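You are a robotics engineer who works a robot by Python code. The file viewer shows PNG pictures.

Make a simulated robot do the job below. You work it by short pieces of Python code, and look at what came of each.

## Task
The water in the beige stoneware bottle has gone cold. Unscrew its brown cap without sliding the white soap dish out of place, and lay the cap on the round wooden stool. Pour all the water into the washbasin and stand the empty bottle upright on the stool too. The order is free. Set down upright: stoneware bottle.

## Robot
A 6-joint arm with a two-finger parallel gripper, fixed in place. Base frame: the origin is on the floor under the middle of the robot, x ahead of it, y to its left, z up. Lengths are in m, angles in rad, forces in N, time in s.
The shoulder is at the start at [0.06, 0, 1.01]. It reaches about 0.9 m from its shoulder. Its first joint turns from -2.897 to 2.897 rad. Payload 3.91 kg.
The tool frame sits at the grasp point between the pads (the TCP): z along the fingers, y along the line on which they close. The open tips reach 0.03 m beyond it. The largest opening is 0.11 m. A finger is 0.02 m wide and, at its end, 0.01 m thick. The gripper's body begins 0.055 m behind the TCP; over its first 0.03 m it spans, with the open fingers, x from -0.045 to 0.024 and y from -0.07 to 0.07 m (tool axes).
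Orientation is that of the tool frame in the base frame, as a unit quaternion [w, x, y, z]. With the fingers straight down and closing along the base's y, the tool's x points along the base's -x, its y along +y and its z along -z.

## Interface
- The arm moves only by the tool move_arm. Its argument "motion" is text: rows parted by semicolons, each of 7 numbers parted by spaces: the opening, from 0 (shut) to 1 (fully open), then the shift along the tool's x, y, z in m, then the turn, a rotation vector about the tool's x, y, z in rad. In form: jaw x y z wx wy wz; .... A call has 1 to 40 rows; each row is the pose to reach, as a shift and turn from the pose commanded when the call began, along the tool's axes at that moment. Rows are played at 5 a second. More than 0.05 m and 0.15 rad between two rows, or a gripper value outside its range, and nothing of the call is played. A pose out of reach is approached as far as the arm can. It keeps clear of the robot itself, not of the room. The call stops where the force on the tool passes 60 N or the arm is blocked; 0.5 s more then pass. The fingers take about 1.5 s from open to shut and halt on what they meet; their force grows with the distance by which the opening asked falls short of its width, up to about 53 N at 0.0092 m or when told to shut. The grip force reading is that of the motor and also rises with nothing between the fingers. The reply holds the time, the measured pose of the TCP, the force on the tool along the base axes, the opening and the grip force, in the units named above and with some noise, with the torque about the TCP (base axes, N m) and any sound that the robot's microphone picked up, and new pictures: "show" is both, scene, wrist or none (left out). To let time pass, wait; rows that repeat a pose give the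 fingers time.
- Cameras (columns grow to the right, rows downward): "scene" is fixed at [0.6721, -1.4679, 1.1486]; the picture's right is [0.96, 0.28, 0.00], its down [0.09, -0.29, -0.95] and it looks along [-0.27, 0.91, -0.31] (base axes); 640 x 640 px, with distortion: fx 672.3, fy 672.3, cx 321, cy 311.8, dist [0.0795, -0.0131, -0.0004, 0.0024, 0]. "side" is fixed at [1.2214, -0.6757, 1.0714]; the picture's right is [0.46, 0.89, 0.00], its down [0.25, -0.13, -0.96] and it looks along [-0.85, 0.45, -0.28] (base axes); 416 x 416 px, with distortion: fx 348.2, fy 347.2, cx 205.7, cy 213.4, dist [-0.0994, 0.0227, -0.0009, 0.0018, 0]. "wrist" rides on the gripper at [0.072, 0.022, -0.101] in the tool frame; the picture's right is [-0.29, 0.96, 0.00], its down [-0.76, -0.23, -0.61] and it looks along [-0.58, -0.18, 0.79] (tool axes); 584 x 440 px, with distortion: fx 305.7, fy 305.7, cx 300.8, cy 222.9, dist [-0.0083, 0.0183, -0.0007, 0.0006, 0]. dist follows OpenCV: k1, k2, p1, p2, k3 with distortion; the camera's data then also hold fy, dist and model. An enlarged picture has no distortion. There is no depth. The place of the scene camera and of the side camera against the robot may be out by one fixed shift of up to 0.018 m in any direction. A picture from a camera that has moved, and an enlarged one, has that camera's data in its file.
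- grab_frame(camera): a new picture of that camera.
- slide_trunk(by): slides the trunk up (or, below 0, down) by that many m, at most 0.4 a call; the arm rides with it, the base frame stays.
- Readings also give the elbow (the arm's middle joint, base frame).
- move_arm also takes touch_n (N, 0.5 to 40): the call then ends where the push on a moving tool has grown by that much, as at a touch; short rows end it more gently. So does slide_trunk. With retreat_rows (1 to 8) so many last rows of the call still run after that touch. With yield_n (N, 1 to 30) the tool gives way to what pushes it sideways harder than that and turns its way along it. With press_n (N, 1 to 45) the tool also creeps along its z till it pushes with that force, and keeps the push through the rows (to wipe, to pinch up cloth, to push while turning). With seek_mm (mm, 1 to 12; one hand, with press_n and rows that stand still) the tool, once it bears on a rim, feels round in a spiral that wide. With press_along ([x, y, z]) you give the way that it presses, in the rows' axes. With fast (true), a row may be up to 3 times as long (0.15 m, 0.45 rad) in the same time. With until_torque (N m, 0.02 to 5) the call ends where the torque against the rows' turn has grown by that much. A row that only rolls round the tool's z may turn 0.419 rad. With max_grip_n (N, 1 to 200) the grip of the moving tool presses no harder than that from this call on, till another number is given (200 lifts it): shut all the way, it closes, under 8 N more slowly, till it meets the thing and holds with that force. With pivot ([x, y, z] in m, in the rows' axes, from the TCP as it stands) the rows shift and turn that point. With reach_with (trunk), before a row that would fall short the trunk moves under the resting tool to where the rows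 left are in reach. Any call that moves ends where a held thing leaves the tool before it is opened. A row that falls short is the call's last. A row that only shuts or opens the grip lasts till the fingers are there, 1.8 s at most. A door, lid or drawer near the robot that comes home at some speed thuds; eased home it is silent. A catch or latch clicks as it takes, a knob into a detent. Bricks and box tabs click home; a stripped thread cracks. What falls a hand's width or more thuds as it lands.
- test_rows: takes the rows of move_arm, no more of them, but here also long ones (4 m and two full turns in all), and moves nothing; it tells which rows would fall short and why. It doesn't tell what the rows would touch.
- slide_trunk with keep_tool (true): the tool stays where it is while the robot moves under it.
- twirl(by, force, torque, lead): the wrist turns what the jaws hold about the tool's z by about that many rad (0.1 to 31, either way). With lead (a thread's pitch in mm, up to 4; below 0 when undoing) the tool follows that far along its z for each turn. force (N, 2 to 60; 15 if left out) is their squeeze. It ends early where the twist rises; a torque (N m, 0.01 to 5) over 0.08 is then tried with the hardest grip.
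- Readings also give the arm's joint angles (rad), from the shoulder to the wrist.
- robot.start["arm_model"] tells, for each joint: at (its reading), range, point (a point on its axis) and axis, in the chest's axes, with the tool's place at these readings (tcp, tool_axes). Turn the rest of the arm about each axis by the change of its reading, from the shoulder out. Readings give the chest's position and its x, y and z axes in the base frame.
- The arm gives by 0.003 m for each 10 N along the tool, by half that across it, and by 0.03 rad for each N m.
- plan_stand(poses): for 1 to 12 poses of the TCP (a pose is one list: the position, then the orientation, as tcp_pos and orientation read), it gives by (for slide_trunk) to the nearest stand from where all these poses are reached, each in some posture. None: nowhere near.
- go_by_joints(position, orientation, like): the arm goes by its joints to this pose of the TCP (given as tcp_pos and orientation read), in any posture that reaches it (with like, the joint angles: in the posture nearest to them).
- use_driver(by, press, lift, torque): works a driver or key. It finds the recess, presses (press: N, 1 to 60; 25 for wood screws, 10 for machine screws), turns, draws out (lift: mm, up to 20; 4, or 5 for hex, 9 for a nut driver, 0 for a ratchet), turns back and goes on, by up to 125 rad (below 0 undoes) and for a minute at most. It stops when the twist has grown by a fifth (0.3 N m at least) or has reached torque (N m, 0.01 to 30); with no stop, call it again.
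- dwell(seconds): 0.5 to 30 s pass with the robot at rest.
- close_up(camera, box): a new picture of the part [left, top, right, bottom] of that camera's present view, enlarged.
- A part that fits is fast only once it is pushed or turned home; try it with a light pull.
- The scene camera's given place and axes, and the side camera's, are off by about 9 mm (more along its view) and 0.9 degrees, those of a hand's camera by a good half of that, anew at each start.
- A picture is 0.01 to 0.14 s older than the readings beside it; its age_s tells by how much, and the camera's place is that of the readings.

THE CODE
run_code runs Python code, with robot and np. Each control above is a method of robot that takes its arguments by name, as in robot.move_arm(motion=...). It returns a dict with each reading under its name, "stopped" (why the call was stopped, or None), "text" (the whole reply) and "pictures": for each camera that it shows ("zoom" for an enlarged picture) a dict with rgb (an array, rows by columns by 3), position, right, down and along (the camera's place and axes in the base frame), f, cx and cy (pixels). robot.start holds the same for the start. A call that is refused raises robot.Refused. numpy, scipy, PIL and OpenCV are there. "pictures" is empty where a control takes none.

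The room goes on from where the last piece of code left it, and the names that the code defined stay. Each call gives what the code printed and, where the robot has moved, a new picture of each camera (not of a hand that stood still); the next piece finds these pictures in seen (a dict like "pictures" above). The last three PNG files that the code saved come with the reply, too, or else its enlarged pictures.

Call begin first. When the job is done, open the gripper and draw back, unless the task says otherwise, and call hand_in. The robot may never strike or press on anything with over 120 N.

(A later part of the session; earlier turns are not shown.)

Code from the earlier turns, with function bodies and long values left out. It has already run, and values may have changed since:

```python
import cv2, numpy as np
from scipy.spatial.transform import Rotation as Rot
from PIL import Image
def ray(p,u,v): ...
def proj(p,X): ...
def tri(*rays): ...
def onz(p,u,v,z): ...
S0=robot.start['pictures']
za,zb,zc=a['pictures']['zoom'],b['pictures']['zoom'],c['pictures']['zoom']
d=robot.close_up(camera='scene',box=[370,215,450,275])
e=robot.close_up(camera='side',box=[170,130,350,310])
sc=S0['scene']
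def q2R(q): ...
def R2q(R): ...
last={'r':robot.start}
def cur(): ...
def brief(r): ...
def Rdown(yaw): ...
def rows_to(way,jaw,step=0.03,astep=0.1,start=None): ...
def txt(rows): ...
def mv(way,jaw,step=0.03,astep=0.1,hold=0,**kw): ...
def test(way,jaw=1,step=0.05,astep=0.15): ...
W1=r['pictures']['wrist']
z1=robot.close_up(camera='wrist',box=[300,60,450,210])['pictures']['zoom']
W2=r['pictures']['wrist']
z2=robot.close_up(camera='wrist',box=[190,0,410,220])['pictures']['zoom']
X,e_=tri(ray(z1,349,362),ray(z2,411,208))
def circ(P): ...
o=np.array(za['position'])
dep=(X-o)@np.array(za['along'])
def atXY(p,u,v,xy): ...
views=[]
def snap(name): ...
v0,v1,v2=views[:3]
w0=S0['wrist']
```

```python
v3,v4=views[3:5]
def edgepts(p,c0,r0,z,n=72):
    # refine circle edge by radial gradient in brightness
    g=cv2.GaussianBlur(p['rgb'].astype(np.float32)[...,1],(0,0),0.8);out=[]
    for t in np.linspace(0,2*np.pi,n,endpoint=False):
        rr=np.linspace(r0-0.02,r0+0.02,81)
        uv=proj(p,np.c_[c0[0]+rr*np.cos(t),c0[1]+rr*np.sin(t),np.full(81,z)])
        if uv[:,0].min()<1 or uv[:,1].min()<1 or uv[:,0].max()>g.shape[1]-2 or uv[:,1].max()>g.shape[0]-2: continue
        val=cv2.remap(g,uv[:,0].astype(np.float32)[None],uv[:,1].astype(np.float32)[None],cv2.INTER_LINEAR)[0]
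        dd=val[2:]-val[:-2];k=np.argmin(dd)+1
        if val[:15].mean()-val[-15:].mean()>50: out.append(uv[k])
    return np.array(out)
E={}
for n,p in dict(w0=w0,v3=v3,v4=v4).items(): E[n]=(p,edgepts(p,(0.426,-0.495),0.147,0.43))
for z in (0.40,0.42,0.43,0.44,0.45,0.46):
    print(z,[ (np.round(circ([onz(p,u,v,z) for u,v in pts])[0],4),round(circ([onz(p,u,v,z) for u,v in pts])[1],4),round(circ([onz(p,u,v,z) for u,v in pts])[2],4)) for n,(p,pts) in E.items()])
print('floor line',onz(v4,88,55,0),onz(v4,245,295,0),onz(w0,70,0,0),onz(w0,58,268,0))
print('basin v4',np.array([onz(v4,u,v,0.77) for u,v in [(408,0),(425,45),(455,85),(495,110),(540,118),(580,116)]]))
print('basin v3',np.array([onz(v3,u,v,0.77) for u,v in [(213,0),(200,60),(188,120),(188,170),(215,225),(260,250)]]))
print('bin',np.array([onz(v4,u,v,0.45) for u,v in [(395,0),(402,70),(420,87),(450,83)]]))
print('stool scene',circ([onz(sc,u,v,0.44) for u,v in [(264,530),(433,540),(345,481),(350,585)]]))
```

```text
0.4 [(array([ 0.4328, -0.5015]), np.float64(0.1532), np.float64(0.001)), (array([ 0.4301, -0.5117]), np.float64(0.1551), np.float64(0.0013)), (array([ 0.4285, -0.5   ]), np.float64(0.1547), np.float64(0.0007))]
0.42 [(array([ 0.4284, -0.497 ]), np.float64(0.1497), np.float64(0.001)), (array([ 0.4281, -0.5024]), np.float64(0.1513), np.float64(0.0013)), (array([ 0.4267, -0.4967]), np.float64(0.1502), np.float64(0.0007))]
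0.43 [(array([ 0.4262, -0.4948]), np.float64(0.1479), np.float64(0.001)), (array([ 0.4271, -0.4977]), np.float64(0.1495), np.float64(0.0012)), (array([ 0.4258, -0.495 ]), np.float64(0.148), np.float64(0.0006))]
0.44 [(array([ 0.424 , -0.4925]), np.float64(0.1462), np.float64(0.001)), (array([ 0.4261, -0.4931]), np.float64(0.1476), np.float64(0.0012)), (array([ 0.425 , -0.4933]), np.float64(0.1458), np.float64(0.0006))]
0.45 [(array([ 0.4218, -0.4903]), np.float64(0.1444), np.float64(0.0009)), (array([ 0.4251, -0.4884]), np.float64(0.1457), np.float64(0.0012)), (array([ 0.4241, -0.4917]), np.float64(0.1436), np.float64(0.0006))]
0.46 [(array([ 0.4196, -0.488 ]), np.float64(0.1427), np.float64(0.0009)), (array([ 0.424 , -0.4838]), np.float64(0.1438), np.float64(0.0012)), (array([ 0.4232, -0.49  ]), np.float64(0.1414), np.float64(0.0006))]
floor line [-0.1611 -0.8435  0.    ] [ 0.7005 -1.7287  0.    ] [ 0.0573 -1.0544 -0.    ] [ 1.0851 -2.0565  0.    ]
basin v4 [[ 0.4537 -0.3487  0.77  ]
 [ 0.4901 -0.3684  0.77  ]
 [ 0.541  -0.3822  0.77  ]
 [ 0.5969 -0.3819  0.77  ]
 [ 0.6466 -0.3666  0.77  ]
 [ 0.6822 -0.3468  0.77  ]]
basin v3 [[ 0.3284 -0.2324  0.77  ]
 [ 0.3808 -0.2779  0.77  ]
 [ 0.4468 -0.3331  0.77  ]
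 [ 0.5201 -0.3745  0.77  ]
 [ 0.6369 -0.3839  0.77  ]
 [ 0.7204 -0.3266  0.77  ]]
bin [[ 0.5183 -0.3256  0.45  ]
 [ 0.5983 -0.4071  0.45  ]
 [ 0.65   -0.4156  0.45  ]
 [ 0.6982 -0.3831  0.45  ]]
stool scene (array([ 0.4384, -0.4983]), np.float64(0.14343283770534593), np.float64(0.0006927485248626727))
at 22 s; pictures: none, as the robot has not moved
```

```python
from scipy.optimize import least_squares
AM=robot.start['arm_model'];q0=np.array(AM['at']);PT=np.array(AM['point']);AX=np.array(AM['axis']);RG=np.array(AM['range'])
T0=np.array(AM['tool_axes']).T
act=[0,1,3,4,5,6]
def fk(q,h=1.0092):
    R=np.eye(3);t=np.zeros(3);pts=[]
    for i in range(7):
        pts.append(R@PT[i]+t)
        if i==2: continue
        Ri=Rot.from_rotvec(AX[i]/np.linalg.norm(AX[i])*(q[i]-q0[i])).as_matrix()
        t=R@(PT[i]-Ri@PT[i])+t;R=R@Ri
    off=np.array([0,0,h])
    return R@np.array(AM['tcp'])+t+off,R@T0,np.array(pts)+off
def ik(p,R,qi,h=1.0092):
    def f(x):
        q=np.zeros(7);q[act]=x;pp,RR,_=fk(q,h);return np.r_[pp-p,0.2*Rot.from_matrix(R.T@RR).as_rotvec()]
    x0=np.clip(np.array(qi)[act],RG[act,0]+1e-4,RG[act,1]-1e-4)
    s=least_squares(f,x0,bounds=(RG[act,0],RG[act,1]));q=np.zeros(7);q[act]=s.x;return q,np.linalg.norm(s.fun)
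print(fk(np.array(last['r']['joint angles']))[0],last['r']['tcp_pos'])
BAS=np.array([(0.4657,0.302),(0.289,0.128),(0.2476,0.08),(0.225,0.035),(0.217,-0.014),(0.224,-0.077),(0.24,-0.12),(0.257,-0.16),(0.29,-0.195),(0.338,-0.246),(0.409,-0.307),(0.476,-0.358),(0.541,-0.382),(0.597,-0.385),(0.647,-0.375),(0.72,-0.327),(0.93,-0.14)])
def dbasin(P):
    # distance to the basin slab (z 0.66..0.79)
    d=min(np.linalg.norm(P[:2]-(a+np.clip((P[:2]-a)@(b-a)/((b-a)@(b-a)),0,1)*(b-a))) for a,b in zip(BAS,np.roll(BAS,-1,0)))
    if cv2.pointPolygonTest(BAS.astype(np.float32),(float(P[0]),float(P[1])),False)>0: d=0
    dz=max(0,P[2]-0.79,0.66-P[2]);return np.hypot(d,dz)
def clear(q,h):
    p,R,pts=fk(q,h);ch=[pts[0],pts[1],pts[3],pts[4],pts[5],p-0.06*R[:,2]]
    return [round(min(dbasin(a+(b-a)*s) for s in np.linspace(0,1,9)),3) for a,b in zip(ch,ch[1:])]
def Rside(az,roll=0):
    z=np.array([np.cos(az),np.sin(az),0]);x=np.array([0,0,1.]);y=np.cross(z,x)
    return np.c_[x,y,z]@Rot.from_euler('z',roll).as_matrix()
B=np.array([0.385,-0.515])
for h in (1.0,0.9,0.8,0.7):
    for z in (0.646,0.48):
        q,e_=ik(np.r_[B,z],Rdown(-0.8),last['r']['joint angles'],h);print('top',h,z,q,round(e_,4),clear(q,h))
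for h in (0.9,0.8,0.7,0.6):
  for az in (-1.0,-0.7,-0.4,0,0.4):
    for s in (1,-1):
        q,e_=ik(np.r_[B,0.52],Rside(az),[1,1.2,0,1.5,0,-1,s*2.6],h)
        if e_<1e-3: print('side',h,az,q,clear(q,h))
print('platform',tri(ray(sc,311,235),ray(S0['side'],268,178)), onz(v2,493,110,0.82),onz(v2,530,0,0.82),onz(v2,580,158,0.82))
```

```text
[ 0.3995 -0.4487  0.9999] [0.4006, -0.4494, 1.0002]
top 1.0 0.646 [ 1.0077  1.4459  0.      0.7639 -0.      0.9321 -0.2077] 0.0 [np.float64(0.164), np.float64(0.257), np.float64(0.231), np.float64(0.189), np.float64(0.181)]
top 1.0 0.48 [ 1.0077  1.9214  0.      0.2648 -0.      0.9557 -0.2077] 0.0 [np.float64(0.164), np.float64(0.152), np.float64(0.122), np.float64(0.122), np.float64(0.182)]
top 0.9 0.646 [ 1.0077  1.2404  0.      0.8607 -0.      1.0409 -0.2077] 0.0 [np.float64(0.158), np.float64(0.187), np.float64(0.211), np.float64(0.186), np.float64(0.181)]
top 0.9 0.48 [ 1.0077  1.606   0.      0.6363 -0.      0.8997 -0.2077] 0.0 [np.float64(0.158), np.float64(0.146), np.float64(0.126), np.float64(0.126), np.float64(0.182)]
top 0.8 0.646 [ 1.0077  1.077   0.      0.8599 -0.      1.2051 -0.2077] 0.0 [np.float64(0.158), np.float64(0.135), np.float64(0.181), np.float64(0.175), np.float64(0.181)]
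top 0.8 0.48 [ 1.0077  1.3714  0.      0.8085 -0.      0.962  -0.2077] 0.0 [np.float64(0.158), np.float64(0.11), np.float64(0.121), np.float64(0.121), np.float64(0.182)]
top 0.7 0.646 [ 1.0077  0.9642  0.      0.7615 -0.      1.4162 -0.2077] 0.0 [np.float64(0.158), np.float64(0.102), np.float64(0.144), np.float64(0.144), np.float64(0.181)]
top 0.7 0.48 [ 1.0077  1.1799  0.      0.871  -0.      1.0911 -0.2077] 0.0 [np.float64(0.158), np.float64(0.087), np.float64(0.11), np.float64(0.114), np.float64(0.182)]
side 0.9 -0.4 [ 1.2671  1.8092  0.      0.9568 -0.9027 -1.3309 -2.8492] [np.float64(0.158), np.float64(0.159), np.float64(0.194), np.float64(0.196), np.float64(0.24)]
side 0.9 0 [ 1.3415  1.9086  0.      0.5966 -1.3854 -1.4351 -2.5174] [np.float64(0.158), np.float64(0.162), np.float64(0.212), np.float64(0.231), np.float64(0.258)]
side 0.8 -0.4 [ 1.2671  1.5331  0.      1.2385 -0.9016 -1.3343 -2.8537] [np.float64(0.158), np.float64(0.137), np.float64(0.194), np.float64(0.197), np.float64(0.24)]
side 0.8 0 [ 1.3415  1.6136  0.      0.9312 -1.3803 -1.4425 -2.5567] [np.float64(0.158), np.float64(0.145), np.float64(0.218), np.float64(0.235), np.float64(0.258)]
side 0.8 0.4 [ 1.3454  1.7981  0.      0.4243 -1.6775 -1.7093 -2.2293] [np.float64(0.158), np.float64(0.144), np.float64(0.217), np.float64(0.25), np.float64(0.271)]
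side 0.7 -0.7 [ 1.1565  1.2407  0.      1.5606 -0.4804 -1.2662 -2.9865] [np.float64(0.158), np.float64(0.116), np.float64(0.147), np.float64(0.148), np.float64(0.224)]
side 0.7 -0.4 [ 1.2671  1.2717  0.      1.4261 -0.9171 -1.2889 -2.7934] [np.float64(0.158), np.float64(0.134), np.float64(0.185), np.float64(0.19), np.float64(0.24)]
side 0.7 0 [ 1.3415  1.3604  0.      1.1318 -1.3872 -1.4327 -2.5045] [np.float64(0.158), np.float64(0.144), np.float64(0.21), np.float64(0.23), np.float64(0.258)]
side 0.7 0.4 [ 1.3454  1.5215  0.      0.7038 -1.6778 -1.709  -2.2321] [np.float64(0.158), np.float64(0.144), np.float64(0.217), np.float64(0.251), np.float64(0.271)]
side 0.6 -0.7 [ 1.1565  0.9748  0.      1.6688 -0.5099 -1.1274 -2.9061] [np.float64(0.169), np.float64(0.116), np.float64(0.132), np.float64(0.137), np.float64(0.224)]
side 0.6 -0.4 [ 1.267   1.021   0.      1.5322 -0.9563 -1.2031 -2.6706] [np.float64(0.169), np.float64(0.134), np.float64(0.164), np.float64(0.178), np.float64(0.24)]
side 0.6 0 [ 1.3414  1.132   0.      1.2401 -1.4049 -1.4118 -2.3848] [np.float64(0.169), np.float64(0.143), np.float64(0.193), np.float64(0.22), np.float64(0.258)]
side 0.6 0.4 [ 1.3454  1.3029  0.      0.8347 -1.6653 -1.7178 -2.144 ] [np.float64(0.169), np.float64(0.144), np.float64(0.207), np.float64(0.246), np.float64(0.271)]
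platform (array([0.1791, 0.1367, 0.8225]), [0.009588728625093948, 0.009588728625093744]) [0.1896 0.1458 0.82  ] [0.2171 0.0543 0.82  ] [0.054 0.173 0.82 ]
at 22 s; pictures: none, as the robot has not moved
```

```python
C=np.array([0.4028,0.1626])
print(onz(v1,28,35,0.77),onz(v1,0,75,0.77),onz(v2,530,0,0.77),onz(v2,493,110,0.77))
mv([((0.42,-0.2,1.10),Rdown(-0.3)),((C[0],C[1],1.09),Rdown(0.8))],0.0,astep=0.14)
mv([((C[0],C[1],1.025),Rdown(0.8))],0.0,step=0.02,hold=2)
r=mv([((C[0],C[1],1.005),Rdown(0.8))],0.0,step=0.001,touch_n=2.5)
r=mv([((C[0],C[1],1.035),Rdown(0.8))],0.0,step=0.01)
```

```text
[ 0.1675 -0.0257  0.77  ] [ 0.1568 -0.0929  0.77  ] [0.1873 0.049  0.77  ] [0.1557 0.1539 0.77  ]
t 27.6 pos [0.4006, 0.1623, 1.0894] q [0.001, -0.39, 0.921, -0.001] F [0.5, -0.3, -0.3] T [0.02, -0.03, -0.01] w 0.0 gf 37.6 J [-0.443, 0.213, 0.0, 1.501, -0.003, 1.426, -0.358] stop None
    ['elbow: [0.1038, 0.0181, 1.3719]', "joints allow a turn about the tool's z of: [3.316, -2.618]", 'trunk travel left (down, up): [-0.45, 0.14]']
t 29.1 pos [0.4033, 0.162, 1.0261] q [-0.001, -0.391, 0.92, 0.002] F [-0.5, 0.8, -0.5] T [-0.01, -0.04, -0.03] w 0.0 gf 37.4 J [-0.435, 0.274, 0.0, 1.627, 0.005, 1.241, -0.368] stop None
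    ['mean force: [0.05, 0.21, -0.34]', 'elbow: [0.121, 0.0274, 1.3712]', "joints allow a turn about the tool's z of: [3.316, -2.618]", 'trunk travel left (down, up): [-0.45, 0.14]']
t 32.3 pos [0.4014, 0.1624, 1.0152] q [0.0, -0.391, 0.92, 0.003] F [0.0, 0.6, 1.0] T [0.06, 0.0, -0.03] w 0.0 gf 37.9 J [-0.442, 0.286, 0.0, 1.646, 0.005, 1.208, -0.363] stop stopped in row 13: the force on the tool changed by as much as was asked; the commanded pose now lies on the row's line, as far along as the tool got
    ['elbow: [0.13, 0.0322, 1.3679]', "joints allow a turn about the tool's z of: [3.316, -2.618]", 'trunk travel left (down, up): [-0.45, 0.14]', "stopped in row 13: the force on the tool changed by as much as was asked; the commanded pose now lies on the row's line, as far along as the tool got"]
t 33.2 pos [0.4037, 0.1633, 1.0357] q [-0.001, -0.386, 0.922, -0.002] F [0.6, 0.1, -0.2] T [-0.01, 0.02, -0.04] w 0.0 gf 37.6 J [-0.443, 0.271, 0.0, 1.602, -0.005, 1.271, -0.349] stop None
    ['elbow: [0.1226, 0.0297, 1.3681]', "joints allow a turn about the tool's z of: [3.316, -2.618]", 'trunk travel left (down, up): [-0.45, 0.14]']
at 33 s; pictures: scene, wrist, side
```

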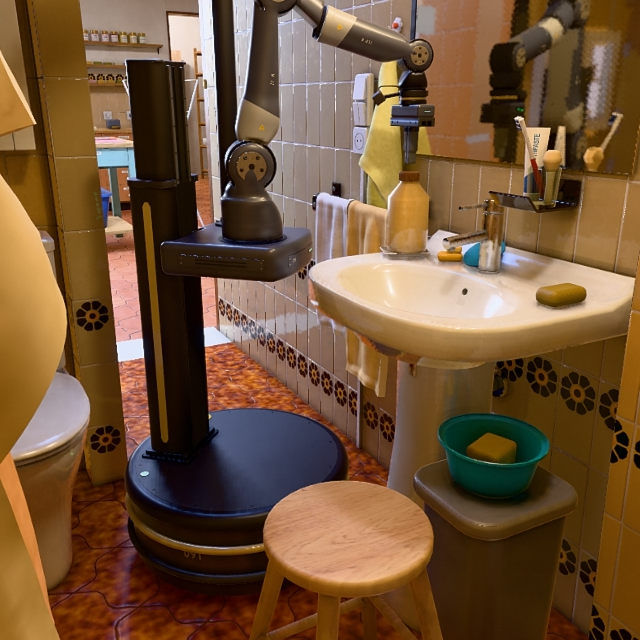

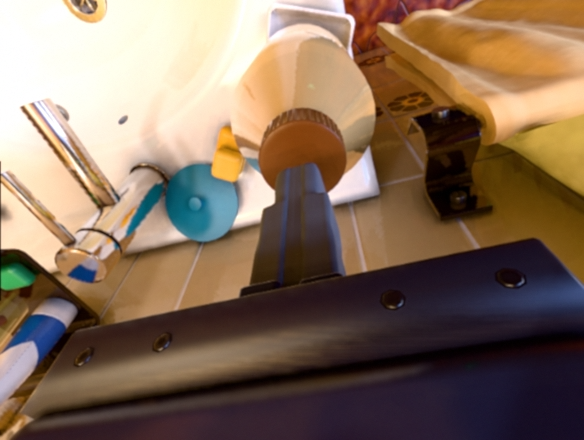

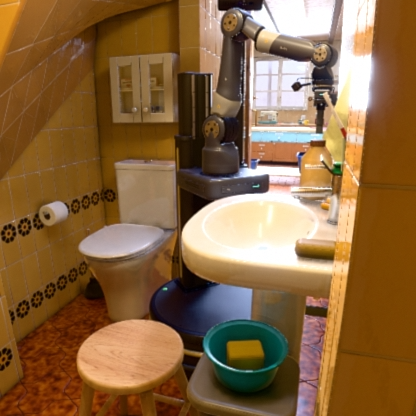

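```python
cmd={'p':cur()[0],'R':cur()[1]}
def sync():
    cmd['p'],cmd['R']=cur()
def mv(way,jaw,step=0.03,astep=0.1,hold=0,gain=0.35,quiet=False,**kw):
    rows=rows_to(way,jaw,step,astep,start=(cmd['p'],cmd['R']))
    rows+= [rows[-1]]*hold
    assert len(rows)<=40,len(rows)
    r=robot.move_arm(motion=txt(rows),**kw);last['r']=r
    if not quiet or r['stopped']: brief(r)
    pm,Rm=cur()
    if r['stopped'] or 'press_n' in kw or 'yield_n' in kw: sync()
    else:
        p,R=np.array(way[-1][0],float),way[-1][1]
        cmd['p']=p+gain*(pm-p);cmd['R']=R@Rot.from_rotvec(gain*Rot.from_matrix(R.T@Rm).as_rotvec()).as_matrix()
    return r
def grip(jaw,n=3,**kw):
    r=robot.move_arm(motion='; '.join(['%.4f 0 0 0 0 0 0'%jaw]*n),**kw);last['r']=r;brief(r);return r
ref_dish=robot.close_up(camera='scene',box=[360,200,470,310])['pictures']['zoom']
grip(0.65)
mv([((C[0],C[1],1.015),Rdown(0.8))],0.65,step=0.01,hold=1)
mv([((C[0],C[1],0.997),Rdown(0.8))],0.65,step=0.006,hold=2,touch_n=5)
robot.close_up(camera='scene',box=[360,110,470,220])
robot.close_up(camera='side',box=[280,110,360,190])
```

```text
t 34.7 pos [0.4036, 0.1638, 1.0355] q [0.001, -0.386, 0.922, -0.003] F [0.2, 0.0, -0.4] T [0.0, -0.03, 0.01] w 0.0711 gf 0.1 J [-0.447, 0.271, 0.0, 1.604, -0.007, 1.267, -0.346] stop None
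    ['mean force: [-0.14, 0.14, -0.11]', 'elbow: [0.1195, 0.0308, 1.3687]', "joints allow a turn about the tool's z of: [3.316, -2.618]", 'trunk travel left (down, up): [-0.45, 0.14]']
t 35.7 pos [0.4023, 0.1629, 1.0133] q [0.0, -0.39, 0.921, -0.004] F [-0.3, -0.4, 0.1] T [-0.03, 0.02, 0.0] w 0.0711 gf 0.0 J [-0.447, 0.29, 0.0, 1.644, -0.009, 1.208, -0.354] stop None
    ['elbow: [0.1281, 0.0333, 1.3698]', "joints allow a turn about the tool's z of: [3.316, -2.618]", 'trunk travel left (down, up): [-0.45, 0.14]']
t 37.0 pos [0.4039, 0.1625, 0.9958] q [0.0, -0.391, 0.92, 0.0] F [0.3, 0.7, -0.6] T [0.0, 0.03, 0.01] w 0.0711 gf 0.0 J [-0.442, 0.312, 0.0, 1.674, 0.0, 1.154, -0.361] stop None
    ['mean force: [0.09, 0.0, -0.14]', 'elbow: [0.136, 0.0384, 1.3645]', "joints allow a turn about the tool's z of: [3.316, -2.618]", 'trunk travel left (down, up): [-0.45, 0.14]']
at 37 s; pictures: scene, wrist, side, 037_zoom.png, 041_zoom.png, 042_zoom.png
```

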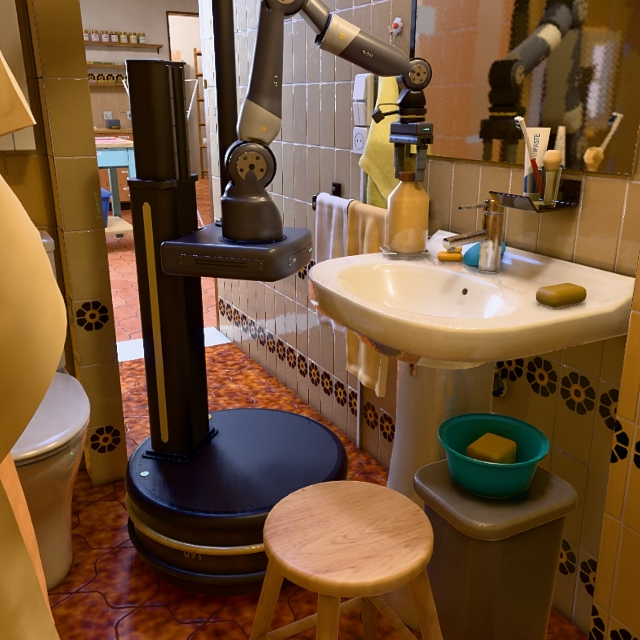

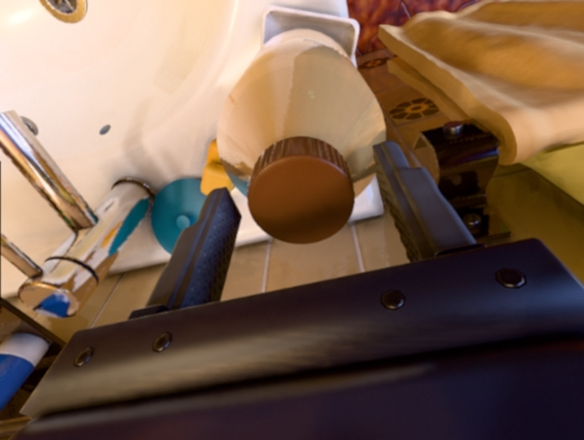

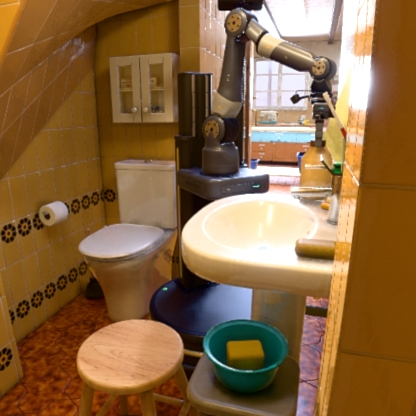

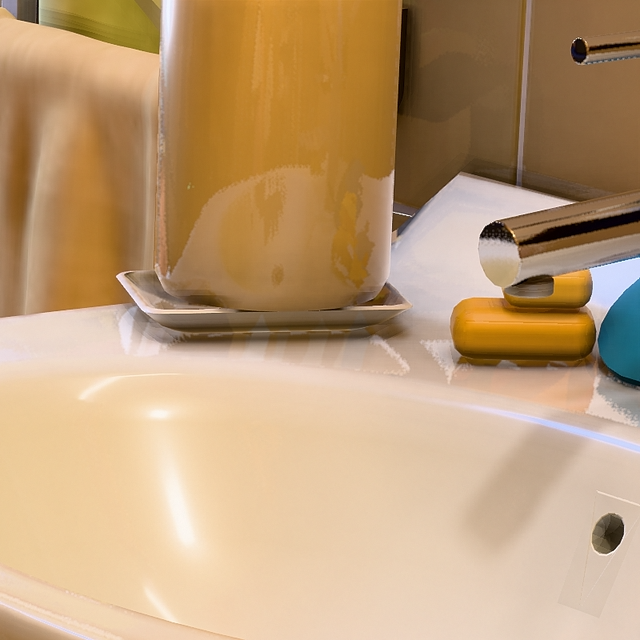

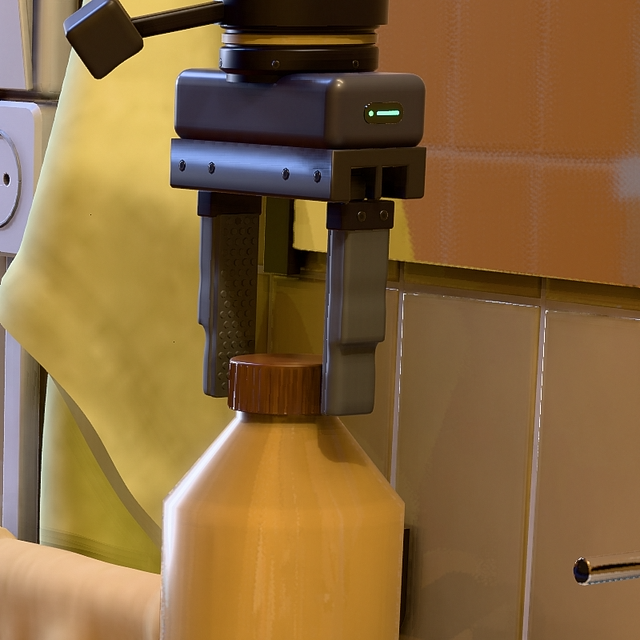

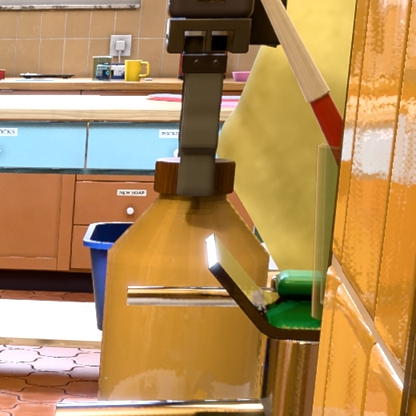

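```python
C=np.array([0.4022,0.1618])
mv([((C[0],C[1],0.9965),Rdown(0.8))],0.52,hold=2)
grip(0.45,n=3)
grip(0.0,n=4)
mv([((C[0],C[1],1.02),Rdown(0.8))],0.0,step=0.003,hold=4)
robot.close_up(camera='scene',box=[330,120,490,280])
```

```text
t 37.6 pos [0.4007, 0.1617, 0.9965] q [0.0, -0.391, 0.92, 0.0] F [-0.8, 0.5, 0.3] T [0.03, -0.05, -0.01] w 0.057 gf 0.2 J [-0.442, 0.309, 0.0, 1.679, 0.0, 1.154, -0.361] stop None
    ['mean force: [0.33, -0.23, -0.33]', 'elbow: [0.1341, 0.0343, 1.3669]', "joints allow a turn about the tool's z of: [3.316, -2.618]", 'trunk travel left (down, up): [-0.45, 0.14]']
t 38.6 pos [0.4008, 0.1619, 0.9965] q [-0.001, -0.391, 0.92, 0.0] F [0.4, -0.4, -0.4] T [0.02, 0.01, 0.0] w 0.0493 gf 0.1 J [-0.442, 0.311, 0.0, 1.677, 0.0, 1.154, -0.361] stop None
    ['mean force: [-0.01, 0.23, 0.15]', 'elbow: [0.1334, 0.0342, 1.3664]', "joints allow a turn about the tool's z of: [3.316, -2.618]", 'trunk travel left (down, up): [-0.45, 0.14]']
t 39.8 pos [0.4009, 0.1617, 0.9963] q [-0.001, -0.391, 0.92, 0.001] F [0.3, -0.2, -0.5] T [0.06, 0.12, -0.02] w 0.0464 gf 52.9 J [-0.44, 0.309, 0.0, 1.679, 0.003, 1.154, -0.365] stop None
    ['mean force: [0.52, -0.58, -0.06]', 'elbow: [0.1334, 0.0342, 1.3664]', "joints allow a turn about the tool's z of: [3.316, -2.618]", 'trunk travel left (down, up): [-0.45, 0.14]']
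t 42.5 pos [0.4022, 0.1614, 1.0207] q [0.0, -0.391, 0.92, -0.001] F [-0.1, -0.4, -15.4] T [-0.01, 0.02, 0.03] w 0.0464 gf 52.9 J [-0.44, 0.279, 0.0, 1.637, -0.002, 1.223, -0.361] stop None
    ['mean force: [-0.06, -0.18, -14.95]', 'elbow: [0.1249, 0.0333, 1.3698]', "joints allow a turn about the tool's z of: [3.316, -2.618]", 'trunk travel left (down, up): [-0.45, 0.14]']
at 42 s; pictures: scene, wrist, side, 048_zoom.png
```

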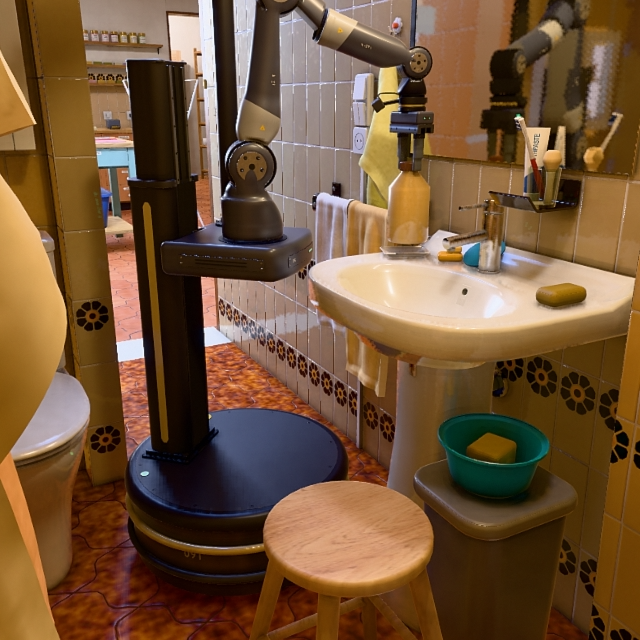

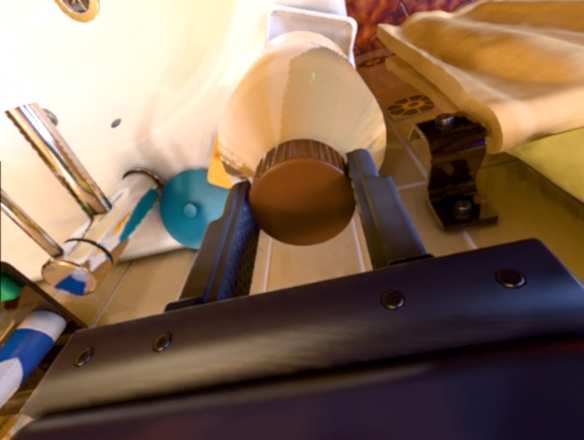

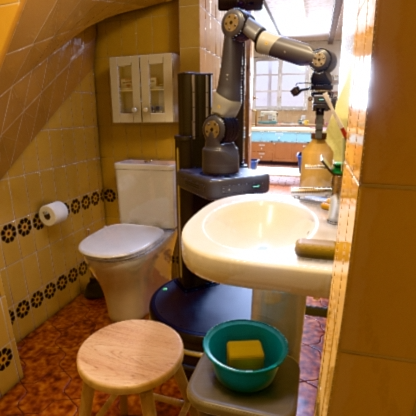

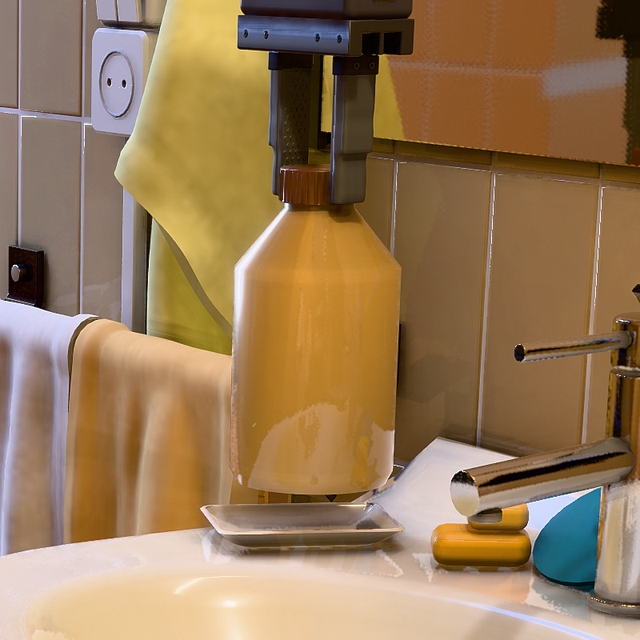

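```python
S=np.array([0.425,-0.493])
for cp in [(0.345,-0.50),(0.34,-0.53),(0.35,-0.55),(0.38,-0.575),(0.42,-0.58),(0.46,-0.565),(0.5,-0.53),(0.345,-0.46)]:
    for h in (1.0,0.9,0.82):
        q,e_=ik(np.r_[cp,0.478],Rdown(-0.8),[1,1.4,0,0.8,0,1,0],h)
        if e_<1e-3: print('cap',cp,round(np.linalg.norm(cp-S),3),h,q[[1,3]],np.array(clear(q,h)))
for bp in [(0.455,-0.53),(0.45,-0.51),(0.37,-0.495),(0.37,-0.47),(0.44,-0.54)]:
    for h in (1.0,0.9):
        q,e_=ik(np.r_[bp,0.65],Rdown(-0.8),[1,1.4,0,0.8,0,1,0],h)
        if e_<1e-3: print('bot',bp,round(np.linalg.norm(bp-S),3),h,q[[1,3]],np.array(clear(q,h)))
    for h in (0.9,0.8):
      for az in (-0.6,-0.4,-0.2):
        q,e_=ik(np.r_[bp,0.535],Rside(az),[1.2,1.5,0,1.2,2.2,1.3,0.3],h)
        if e_<1e-3: print('   side',az,h,q,np.array(clear(q,h)))
```

```text
cap (0.345, -0.5) 0.08 1.0 [1.8109 0.5504] [0.164 0.193 0.145 0.145 0.192]
cap (0.345, -0.5) 0.08 0.9 [1.5321 0.8363] [0.158 0.165 0.146 0.146 0.192]
cap (0.345, -0.5) 0.08 0.82 [1.3433 0.9673] [0.158 0.128 0.14  0.14  0.192]
cap (0.34, -0.53) 0.093 1.0 [1.8873 0.3551] [0.164 0.179 0.153 0.153 0.219]
cap (0.34, -0.53) 0.093 0.9 [1.5861 0.6948] [0.158 0.16  0.156 0.156 0.219]
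cap (0.34, -0.53) 0.093 0.82 [1.3957 0.8376] [0.158 0.128 0.152 0.152 0.219]
cap (0.35, -0.55) 0.094 1.0 [2.0181 0.051 ] [0.164 0.148 0.142 0.149 0.23 ]
cap (0.35, -0.55) 0.094 0.9 [1.6491 0.5383] [0.158 0.149 0.155 0.156 0.23 ]
cap (0.35, -0.55) 0.094 0.82 [1.453  0.7003] [0.158 0.123 0.151 0.154 0.23 ]
cap (0.38, -0.575) 0.094 0.9 [1.8151 0.1556] [0.158 0.12  0.132 0.149 0.237]
cap (0.38, -0.575) 0.094 0.82 [1.5768 0.4167] [0.158 0.106 0.134 0.15  0.237]
cap (0.42, -0.58) 0.087 0.82 [1.7257 0.0908] [0.158 0.085 0.106 0.133 0.228]
cap (0.345, -0.46) 0.087 1.0 [1.7364 0.7624] [0.164 0.207 0.139 0.13  0.161]
cap (0.345, -0.46) 0.087 0.9 [1.4699 1.0119] [0.158 0.168 0.137 0.129 0.161]
cap (0.345, -0.46) 0.087 0.82 [1.2794 1.1334] [0.158 0.13  0.129 0.125 0.161]
bot (0.455, -0.53) 0.048 1.0 [1.6098 0.37  ] [0.164 0.23  0.182 0.162 0.169]
bot (0.455, -0.53) 0.048 0.9 [1.3973 0.5051] [0.158 0.17  0.167 0.157 0.169]
   side -0.6 0.9 [1.0715 1.7802 0.     0.9413 2.6323 1.1986 0.2002] [0.158 0.126 0.128 0.13  0.198]
   side -0.4 0.9 [1.1411 1.8067 0.     0.8363 2.3356 1.2099 0.3524] [0.158 0.135 0.153 0.157 0.209]
   side -0.2 0.9 [1.1929 1.8548 0.     0.6743 2.0608 1.2511 0.5323] [0.158 0.14  0.169 0.179 0.218]
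   side -0.6 0.8 [1.0715 1.5065 0.     1.2119 2.6317 1.1958 0.2019] [0.158 0.106 0.128 0.13  0.198]
   side -0.4 0.8 [1.141  1.5302 0.     1.1177 2.3369 1.2133 0.3486] [0.158 0.118 0.153 0.158 0.209]
   side -0.2 0.8 [1.1929 1.5701 0.     0.9798 2.0668 1.2609 0.513 ] [0.158 0.126 0.172 0.181 0.218]
bot (0.45, -0.51) 0.03 1.0 [1.5341 0.5412] [0.164 0.243 0.195 0.156 0.152]
bot (0.45, -0.51) 0.03 0.9 [1.329  0.6525] [0.158 0.178 0.177 0.153 0.152]
   side -0.6 0.9 [1.06   1.7626 0.     1.0231 2.6553 1.2529 0.1636] [0.158 0.127 0.123 0.124 0.188]
   side -0.4 0.9 [1.1331 1.7833 0.     0.9281 2.3607 1.2553 0.2981] [0.158 0.137 0.15  0.152 0.197]
   side -0.2 0.9 [1.1875 1.8215 0.     0.7836 2.0866 1.2851 0.461 ] [0.158 0.143 0.169 0.175 0.206]
   side -0.6 0.8 [1.06   1.4899 0.     1.2875 2.654  1.2456 0.1677] [0.158 0.106 0.123 0.124 0.188]
   side -0.4 0.8 [1.1331 1.5093 0.     1.1998 2.3602 1.2538 0.2997] [0.158 0.118 0.15  0.152 0.197]
   side -0.2 0.8 [1.1875 1.5429 0.     1.0718 2.089  1.2898 0.4523] [0.158 0.126 0.17  0.176 0.206]
bot (0.37, -0.495) 0.055 1.0 [1.379  0.9123] [0.164 0.261 0.245 0.185 0.173]
bot (0.37, -0.495) 0.055 0.9 [1.1722 0.9978] [0.158 0.19  0.224 0.184 0.173]
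   side -0.6 0.9 [1.215  1.7365 0.     1.1951 2.5161 1.3993 0.1224] [0.158 0.158 0.173 0.173 0.216]
   side -0.4 0.9 [1.2865 1.7494 0.     1.097  2.2335 1.3855 0.2316] [0.158 0.168 0.2   0.2   0.226]
   side -0.2 0.9 [1.3348 1.7757 0.     0.961  1.9753 1.4034 0.3708] [0.158 0.171 0.218 0.221 0.235]
   side -0.6 0.8 [1.2149 1.4634 0.     1.4524 2.5144 1.3865 0.1319] [0.158 0.132 0.171 0.171 0.216]
   side -0.4 0.8 [1.2865 1.4769 0.     1.3574 2.2317 1.378  0.2413] [0.158 0.141 0.198 0.199 0.226]
   side -0.2 0.8 [1.3348 1.5023 0.     1.2299 1.9746 1.4016 0.3749] [0.158 0.145 0.217 0.221 0.235]
bot (0.37, -0.47) 0.06 1.0 [1.3367 1.0202] [0.164 0.262 0.25  0.167 0.153]
bot (0.37, -0.47) 0.06 0.9 [1.126  1.1021] [0.158 0.191 0.228 0.167 0.153]
   side -0.6 0.9 [1.1921 1.7309 0.     1.2706 2.5448 1.4543 0.0786] [0.158 0.155 0.162 0.162 0.2  ]
   side -0.4 0.9 [1.2693 1.7379 0.     1.1816 2.26   1.4278 0.171 ] [0.158 0.167 0.191 0.191 0.21 ]
   side -0.2 0.9 [1.3217 1.756  0.     1.058  1.9988 1.4303 0.2973] [0.158 0.171 0.212 0.213 0.219]
   side -0.6 0.8 [1.1921 1.4568 0.     1.5272 2.5436 1.4397 0.0886] [0.158 0.129 0.161 0.161 0.2  ]
   side -0.4 0.8 [1.2693 1.4649 0.     1.4392 2.2582 1.418  0.183 ] [0.158 0.139 0.189 0.189 0.21 ]
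   side -0.2 0.8 [1.3216 1.4835 0.     1.3203 1.9975 1.4261 0.3067] [0.158 0.145 0.211 0.212 0.219]
bot (0.44, -0.54) 0.049 1.0 [1.6066 0.3772] [0.164 0.232 0.189 0.174 0.183]
bot (0.44, -0.54) 0.049 0.9 [1.3945 0.5111] [0.158 0.173 0.174 0.168 0.183]
   side -0.6 0.9 [1.1094 1.7822 0.     0.933  2.5913 1.201  0.2181] [0.158 0.133 0.141 0.144 0.211]
   side -0.4 0.9 [1.1768 1.8109 0.     0.8212 2.2969 1.2151 0.3735] [0.158 0.142 0.165 0.171 0.222]
   side -0.2 0.9 [1.2262 1.8624 0.     0.6508 2.0263 1.261  0.5564] [0.158 0.146 0.18  0.192 0.231]
   side -0.6 0.8 [1.1094 1.5083 0.     1.2043 2.5907 1.1988 0.2195] [0.158 0.114 0.141 0.144 0.211]
   side -0.4 0.8 [1.1768 1.5338 0.     1.1044 2.2986 1.2193 0.3686] [0.158 0.124 0.166 0.171 0.222]
   side -0.2 0.8 [1.2261 1.5761 0.     0.9607 2.0329 1.2714 0.5343] [0.158 0.13  0.183 0.194 0.231]
at 42 s; pictures: none, as the robot has not moved
```

```python
B=np.array([0.452,-0.515])
mv([((C[0],C[1],1.055),Rdown(0.8)),((0.37,0.03,1.06),Rdown(0.55)),((0.39,-0.25,1.06),Rdown(0.0))],0.0,step=0.018)
mv([((B[0],B[1],1.04),Rdown(-0.5)),((B[0],B[1],0.92),Rdown(-0.5))],0.0,step=0.018,hold=2)
```

```text
t 48.8 pos [0.3892, -0.2491, 1.0603] q [0.002, -0.001, 1.0, 0.001] F [0.6, 0.3, -14.9] T [0.01, 0.02, -0.01] w 0.0464 gf 52.5 J [0.651, 0.328, 0.0, 1.45, 0.005, 1.358, -0.653] stop None
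    ['elbow: [0.1335, -0.0513, 1.3645]', "joints allow a turn about the tool's z of: [3.665, -2.269]", 'trunk travel left (down, up): [-0.45, 0.14]']
t 54.7 pos [0.452, -0.514, 0.9198] q [-0.002, 0.247, 0.969, 0.002] F [0.2, -0.1, -14.6] T [-0.02, 0.03, -0.03] w 0.0464 gf 53.2 J [0.922, 1.121, 0.0, 0.569, 0.002, 1.454, -0.421] stop None
    ['mean force: [-0.22, 0.16, -15.16]', 'elbow: [0.2478, -0.25, 1.1957]', "joints allow a turn about the tool's z of: [3.316, -2.443]", 'trunk travel left (down, up): [-0.45, 0.14]']
at 55 s; pictures: scene, wrist, side
```

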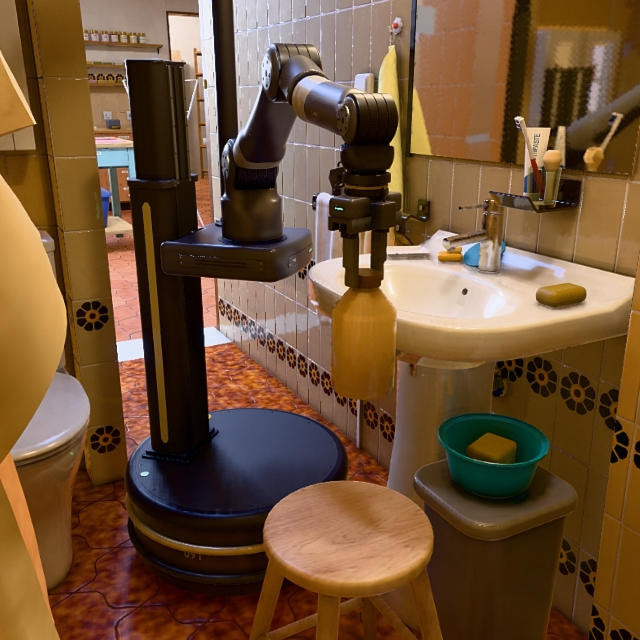

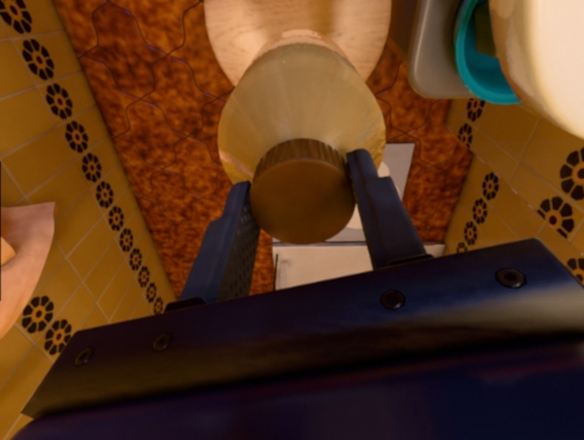

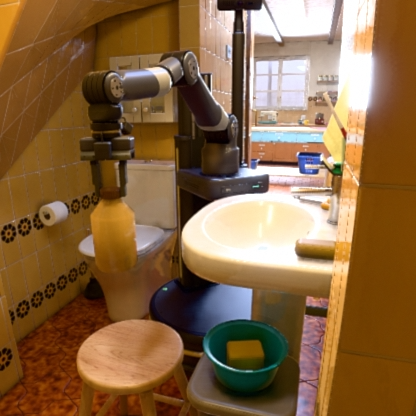

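```python
def trunk(by,**kw):
    r=robot.slide_trunk(by=by,**kw);last['r']=r;brief(r);print(r['chest position']);sync();return r
trunk(-0.09)
mv([((B[0],B[1],0.69),Rdown(-0.5))],0.0,step=0.015,hold=2)
zz=robot.close_up(camera='scene',box=[250,330,450,600])
zz2=robot.close_up(camera='side',box=[50,230,200,400])
```

```text
t 56.4 pos [0.4511, -0.5144, 0.829] q [-0.002, 0.247, 0.969, 0.002] F [0.7, 0.1, -15.4] T [0.02, -0.01, -0.04] w 0.0464 gf 52.5 J [0.92, 1.124, 0.0, 0.569, 0.002, 1.452, -0.421] stop None
    ['elbow: [0.2512, -0.2531, 1.1049]', 'trunk travel left (down, up): [-0.36, 0.23]']
[0.0019, -0.0011, 0.9211]
t 58.8 pos [0.4514, -0.5143, 0.69] q [0.0, 0.246, 0.969, -0.001] F [-0.5, -1.4, -14.3] T [0.0, -0.03, 0.05] w 0.0464 gf 52.9 J [0.92, 1.304, 0.0, 0.641, -0.002, 1.194, -0.419] stop None
    ['mean force: [0.14, 0.0, -15.36]', 'elbow: [0.2708, -0.2728, 1.047]', "joints allow a turn about the tool's z of: [3.316, -2.443]", 'trunk travel left (down, up): [-0.36, 0.23]']
at 59 s; pictures: scene, wrist, side, 055_zoom.png, 056_zoom.png
```

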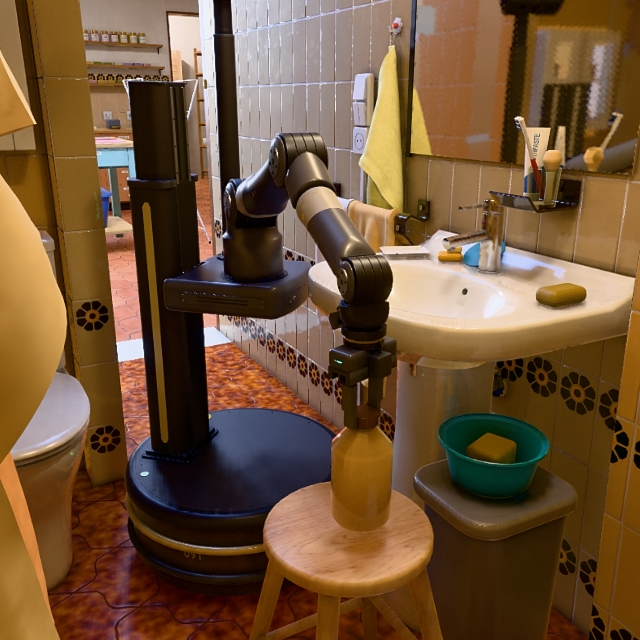

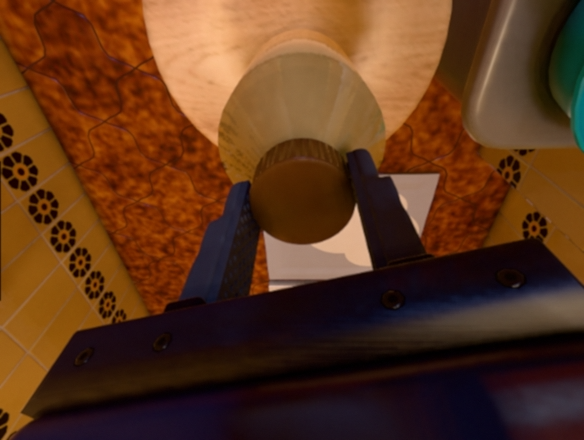

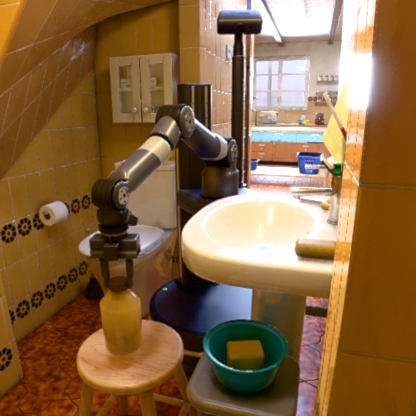

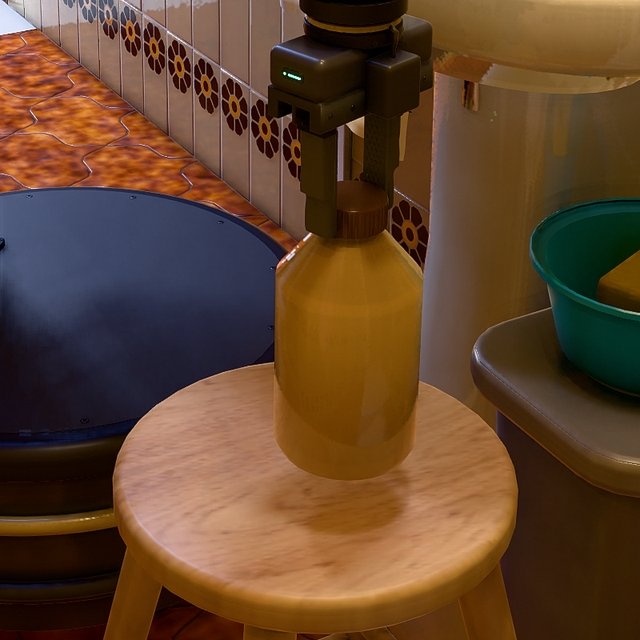

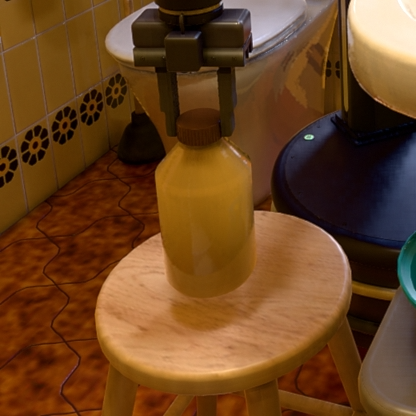

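```python
mv([((B[0],B[1],0.67),Rdown(-0.5))],0.0,step=0.004,touch_n=8)
r=mv([((B[0],B[1],0.632),Rdown(-0.5))],0.0,step=0.0015,touch_n=13)
r=robot.dwell(seconds=0.6);last['r']=r;brief(r)
```

```text
t 60.4 pos [0.4528, -0.5141, 0.6695] q [0.0, 0.246, 0.969, 0.0] F [0.2, 0.3, -15.6] T [0.01, 0.01, -0.01] w 0.0464 gf 52.7 J [0.92, 1.339, 0.0, 0.634, -0.002, 1.166, -0.419] stop None
    ['elbow: [0.2704, -0.2754, 1.035]', "joints allow a turn about the tool's z of: [3.316, -2.443]", 'trunk travel left (down, up): [-0.36, 0.23]']
t 64.7 pos [0.4515, -0.5152, 0.6509] q [0.0, 0.249, 0.968, 0.001] F [-1.1, -0.6, -12.4] T [-0.01, 0.02, 0.03] w 0.0464 gf 52.9 J [0.922, 1.379, 0.0, 0.611, 0.002, 1.152, -0.419] stop stopped in row 19: the force on the tool changed by as much as was asked; the commanded pose now lies on the row's line, as far along as the tool got
    ['elbow: [0.2736, -0.2787, 1.0188]', "joints allow a turn about the tool's z of: [3.316, -2.443]", 'trunk travel left (down, up): [-0.362, 0.228]', "stopped in row 19: the force on the tool changed by as much as was asked; the commanded pose now lies on the row's line, as far along as the tool got"]
t 65.3 pos [0.4515, -0.5152, 0.651] q [0.0, 0.249, 0.968, 0.001] F [-0.6, 0.4, -13.8] T [0.0, 0.02, 0.0] w 0.0464 gf 52.5 J [0.922, 1.379, 0.0, 0.611, 0.002, 1.152, -0.419] stop None
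    ['mean force: [-0.54, -0.24, -13.93]', 'elbow: [0.2751, -0.2802, 1.0225]', 'trunk travel left (down, up): [-0.362, 0.228]']
at 65 s; pictures: scene, wrist, side
```

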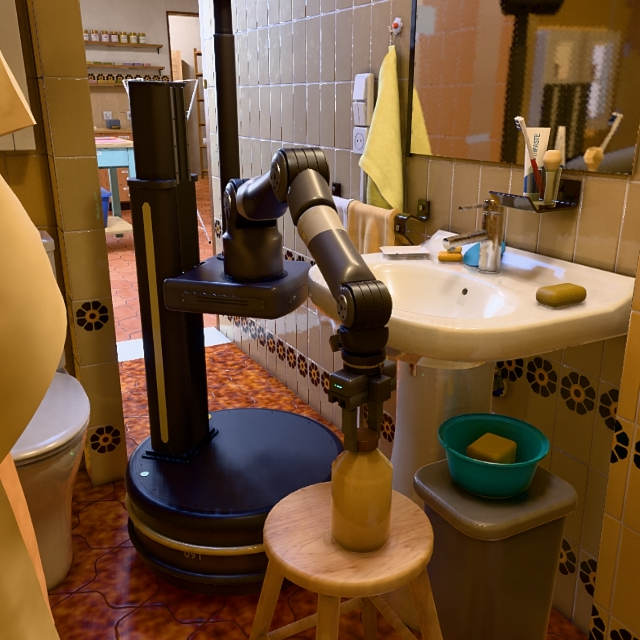

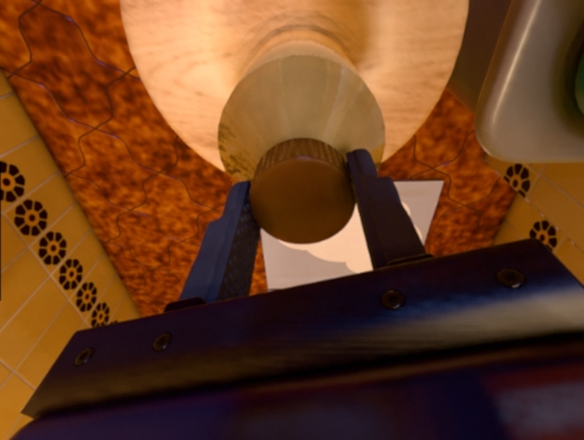

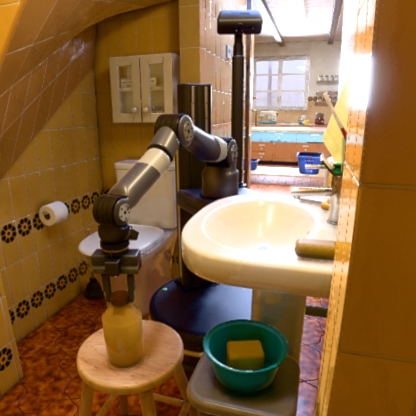

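```python
p,R=cur()
r=mv([((p[0],p[1],p[2]-0.004),R)],0.0,step=0.001,hold=3,gain=0)
r=robot.move_arm(motion='; '.join(['0 0 0 0 0 0 0']*10),press_n=30);last['r']=r;brief(r);sync()
robot.close_up(camera='scene',box=[300,390,420,560])
```

```text
t 66.8 pos [0.4524, -0.5155, 0.651] q [0.0, 0.249, 0.968, 0.002] F [-2.0, 0.4, -4.2] T [0.03, 0.03, 0.01] w 0.0464 gf 52.9 J [0.922, 1.382, 0.0, 0.602, 0.003, 1.155, -0.421] stop None
    ['mean force: [-2.02, 0.68, -4.57]', 'elbow: [0.2713, -0.2795, 1.021]', "joints allow a turn about the tool's z of: [3.316, -2.443]", 'trunk travel left (down, up): [-0.362, 0.228]']
t 69.0 pos [0.4523, -0.5155, 0.6509] q [0.002, 0.249, 0.968, 0.003] F [-7.3, 2.1, 14.0] T [0.42, 0.09, 0.1] w 0.0464 gf 53.2 J [0.923, 1.388, 0.0, 0.599, 0.009, 1.155, -0.424] stop None
    ['mean force: [-6.25, 3.15, 12.71]', 'elbow: [0.2733, -0.2816, 1.0175]', "joints allow a turn about the tool's z of: [3.316, -2.443]", 'trunk travel left (down, up): [-0.362, 0.228]']
at 69 s; pictures: scene, wrist, side, 064_zoom.png
```

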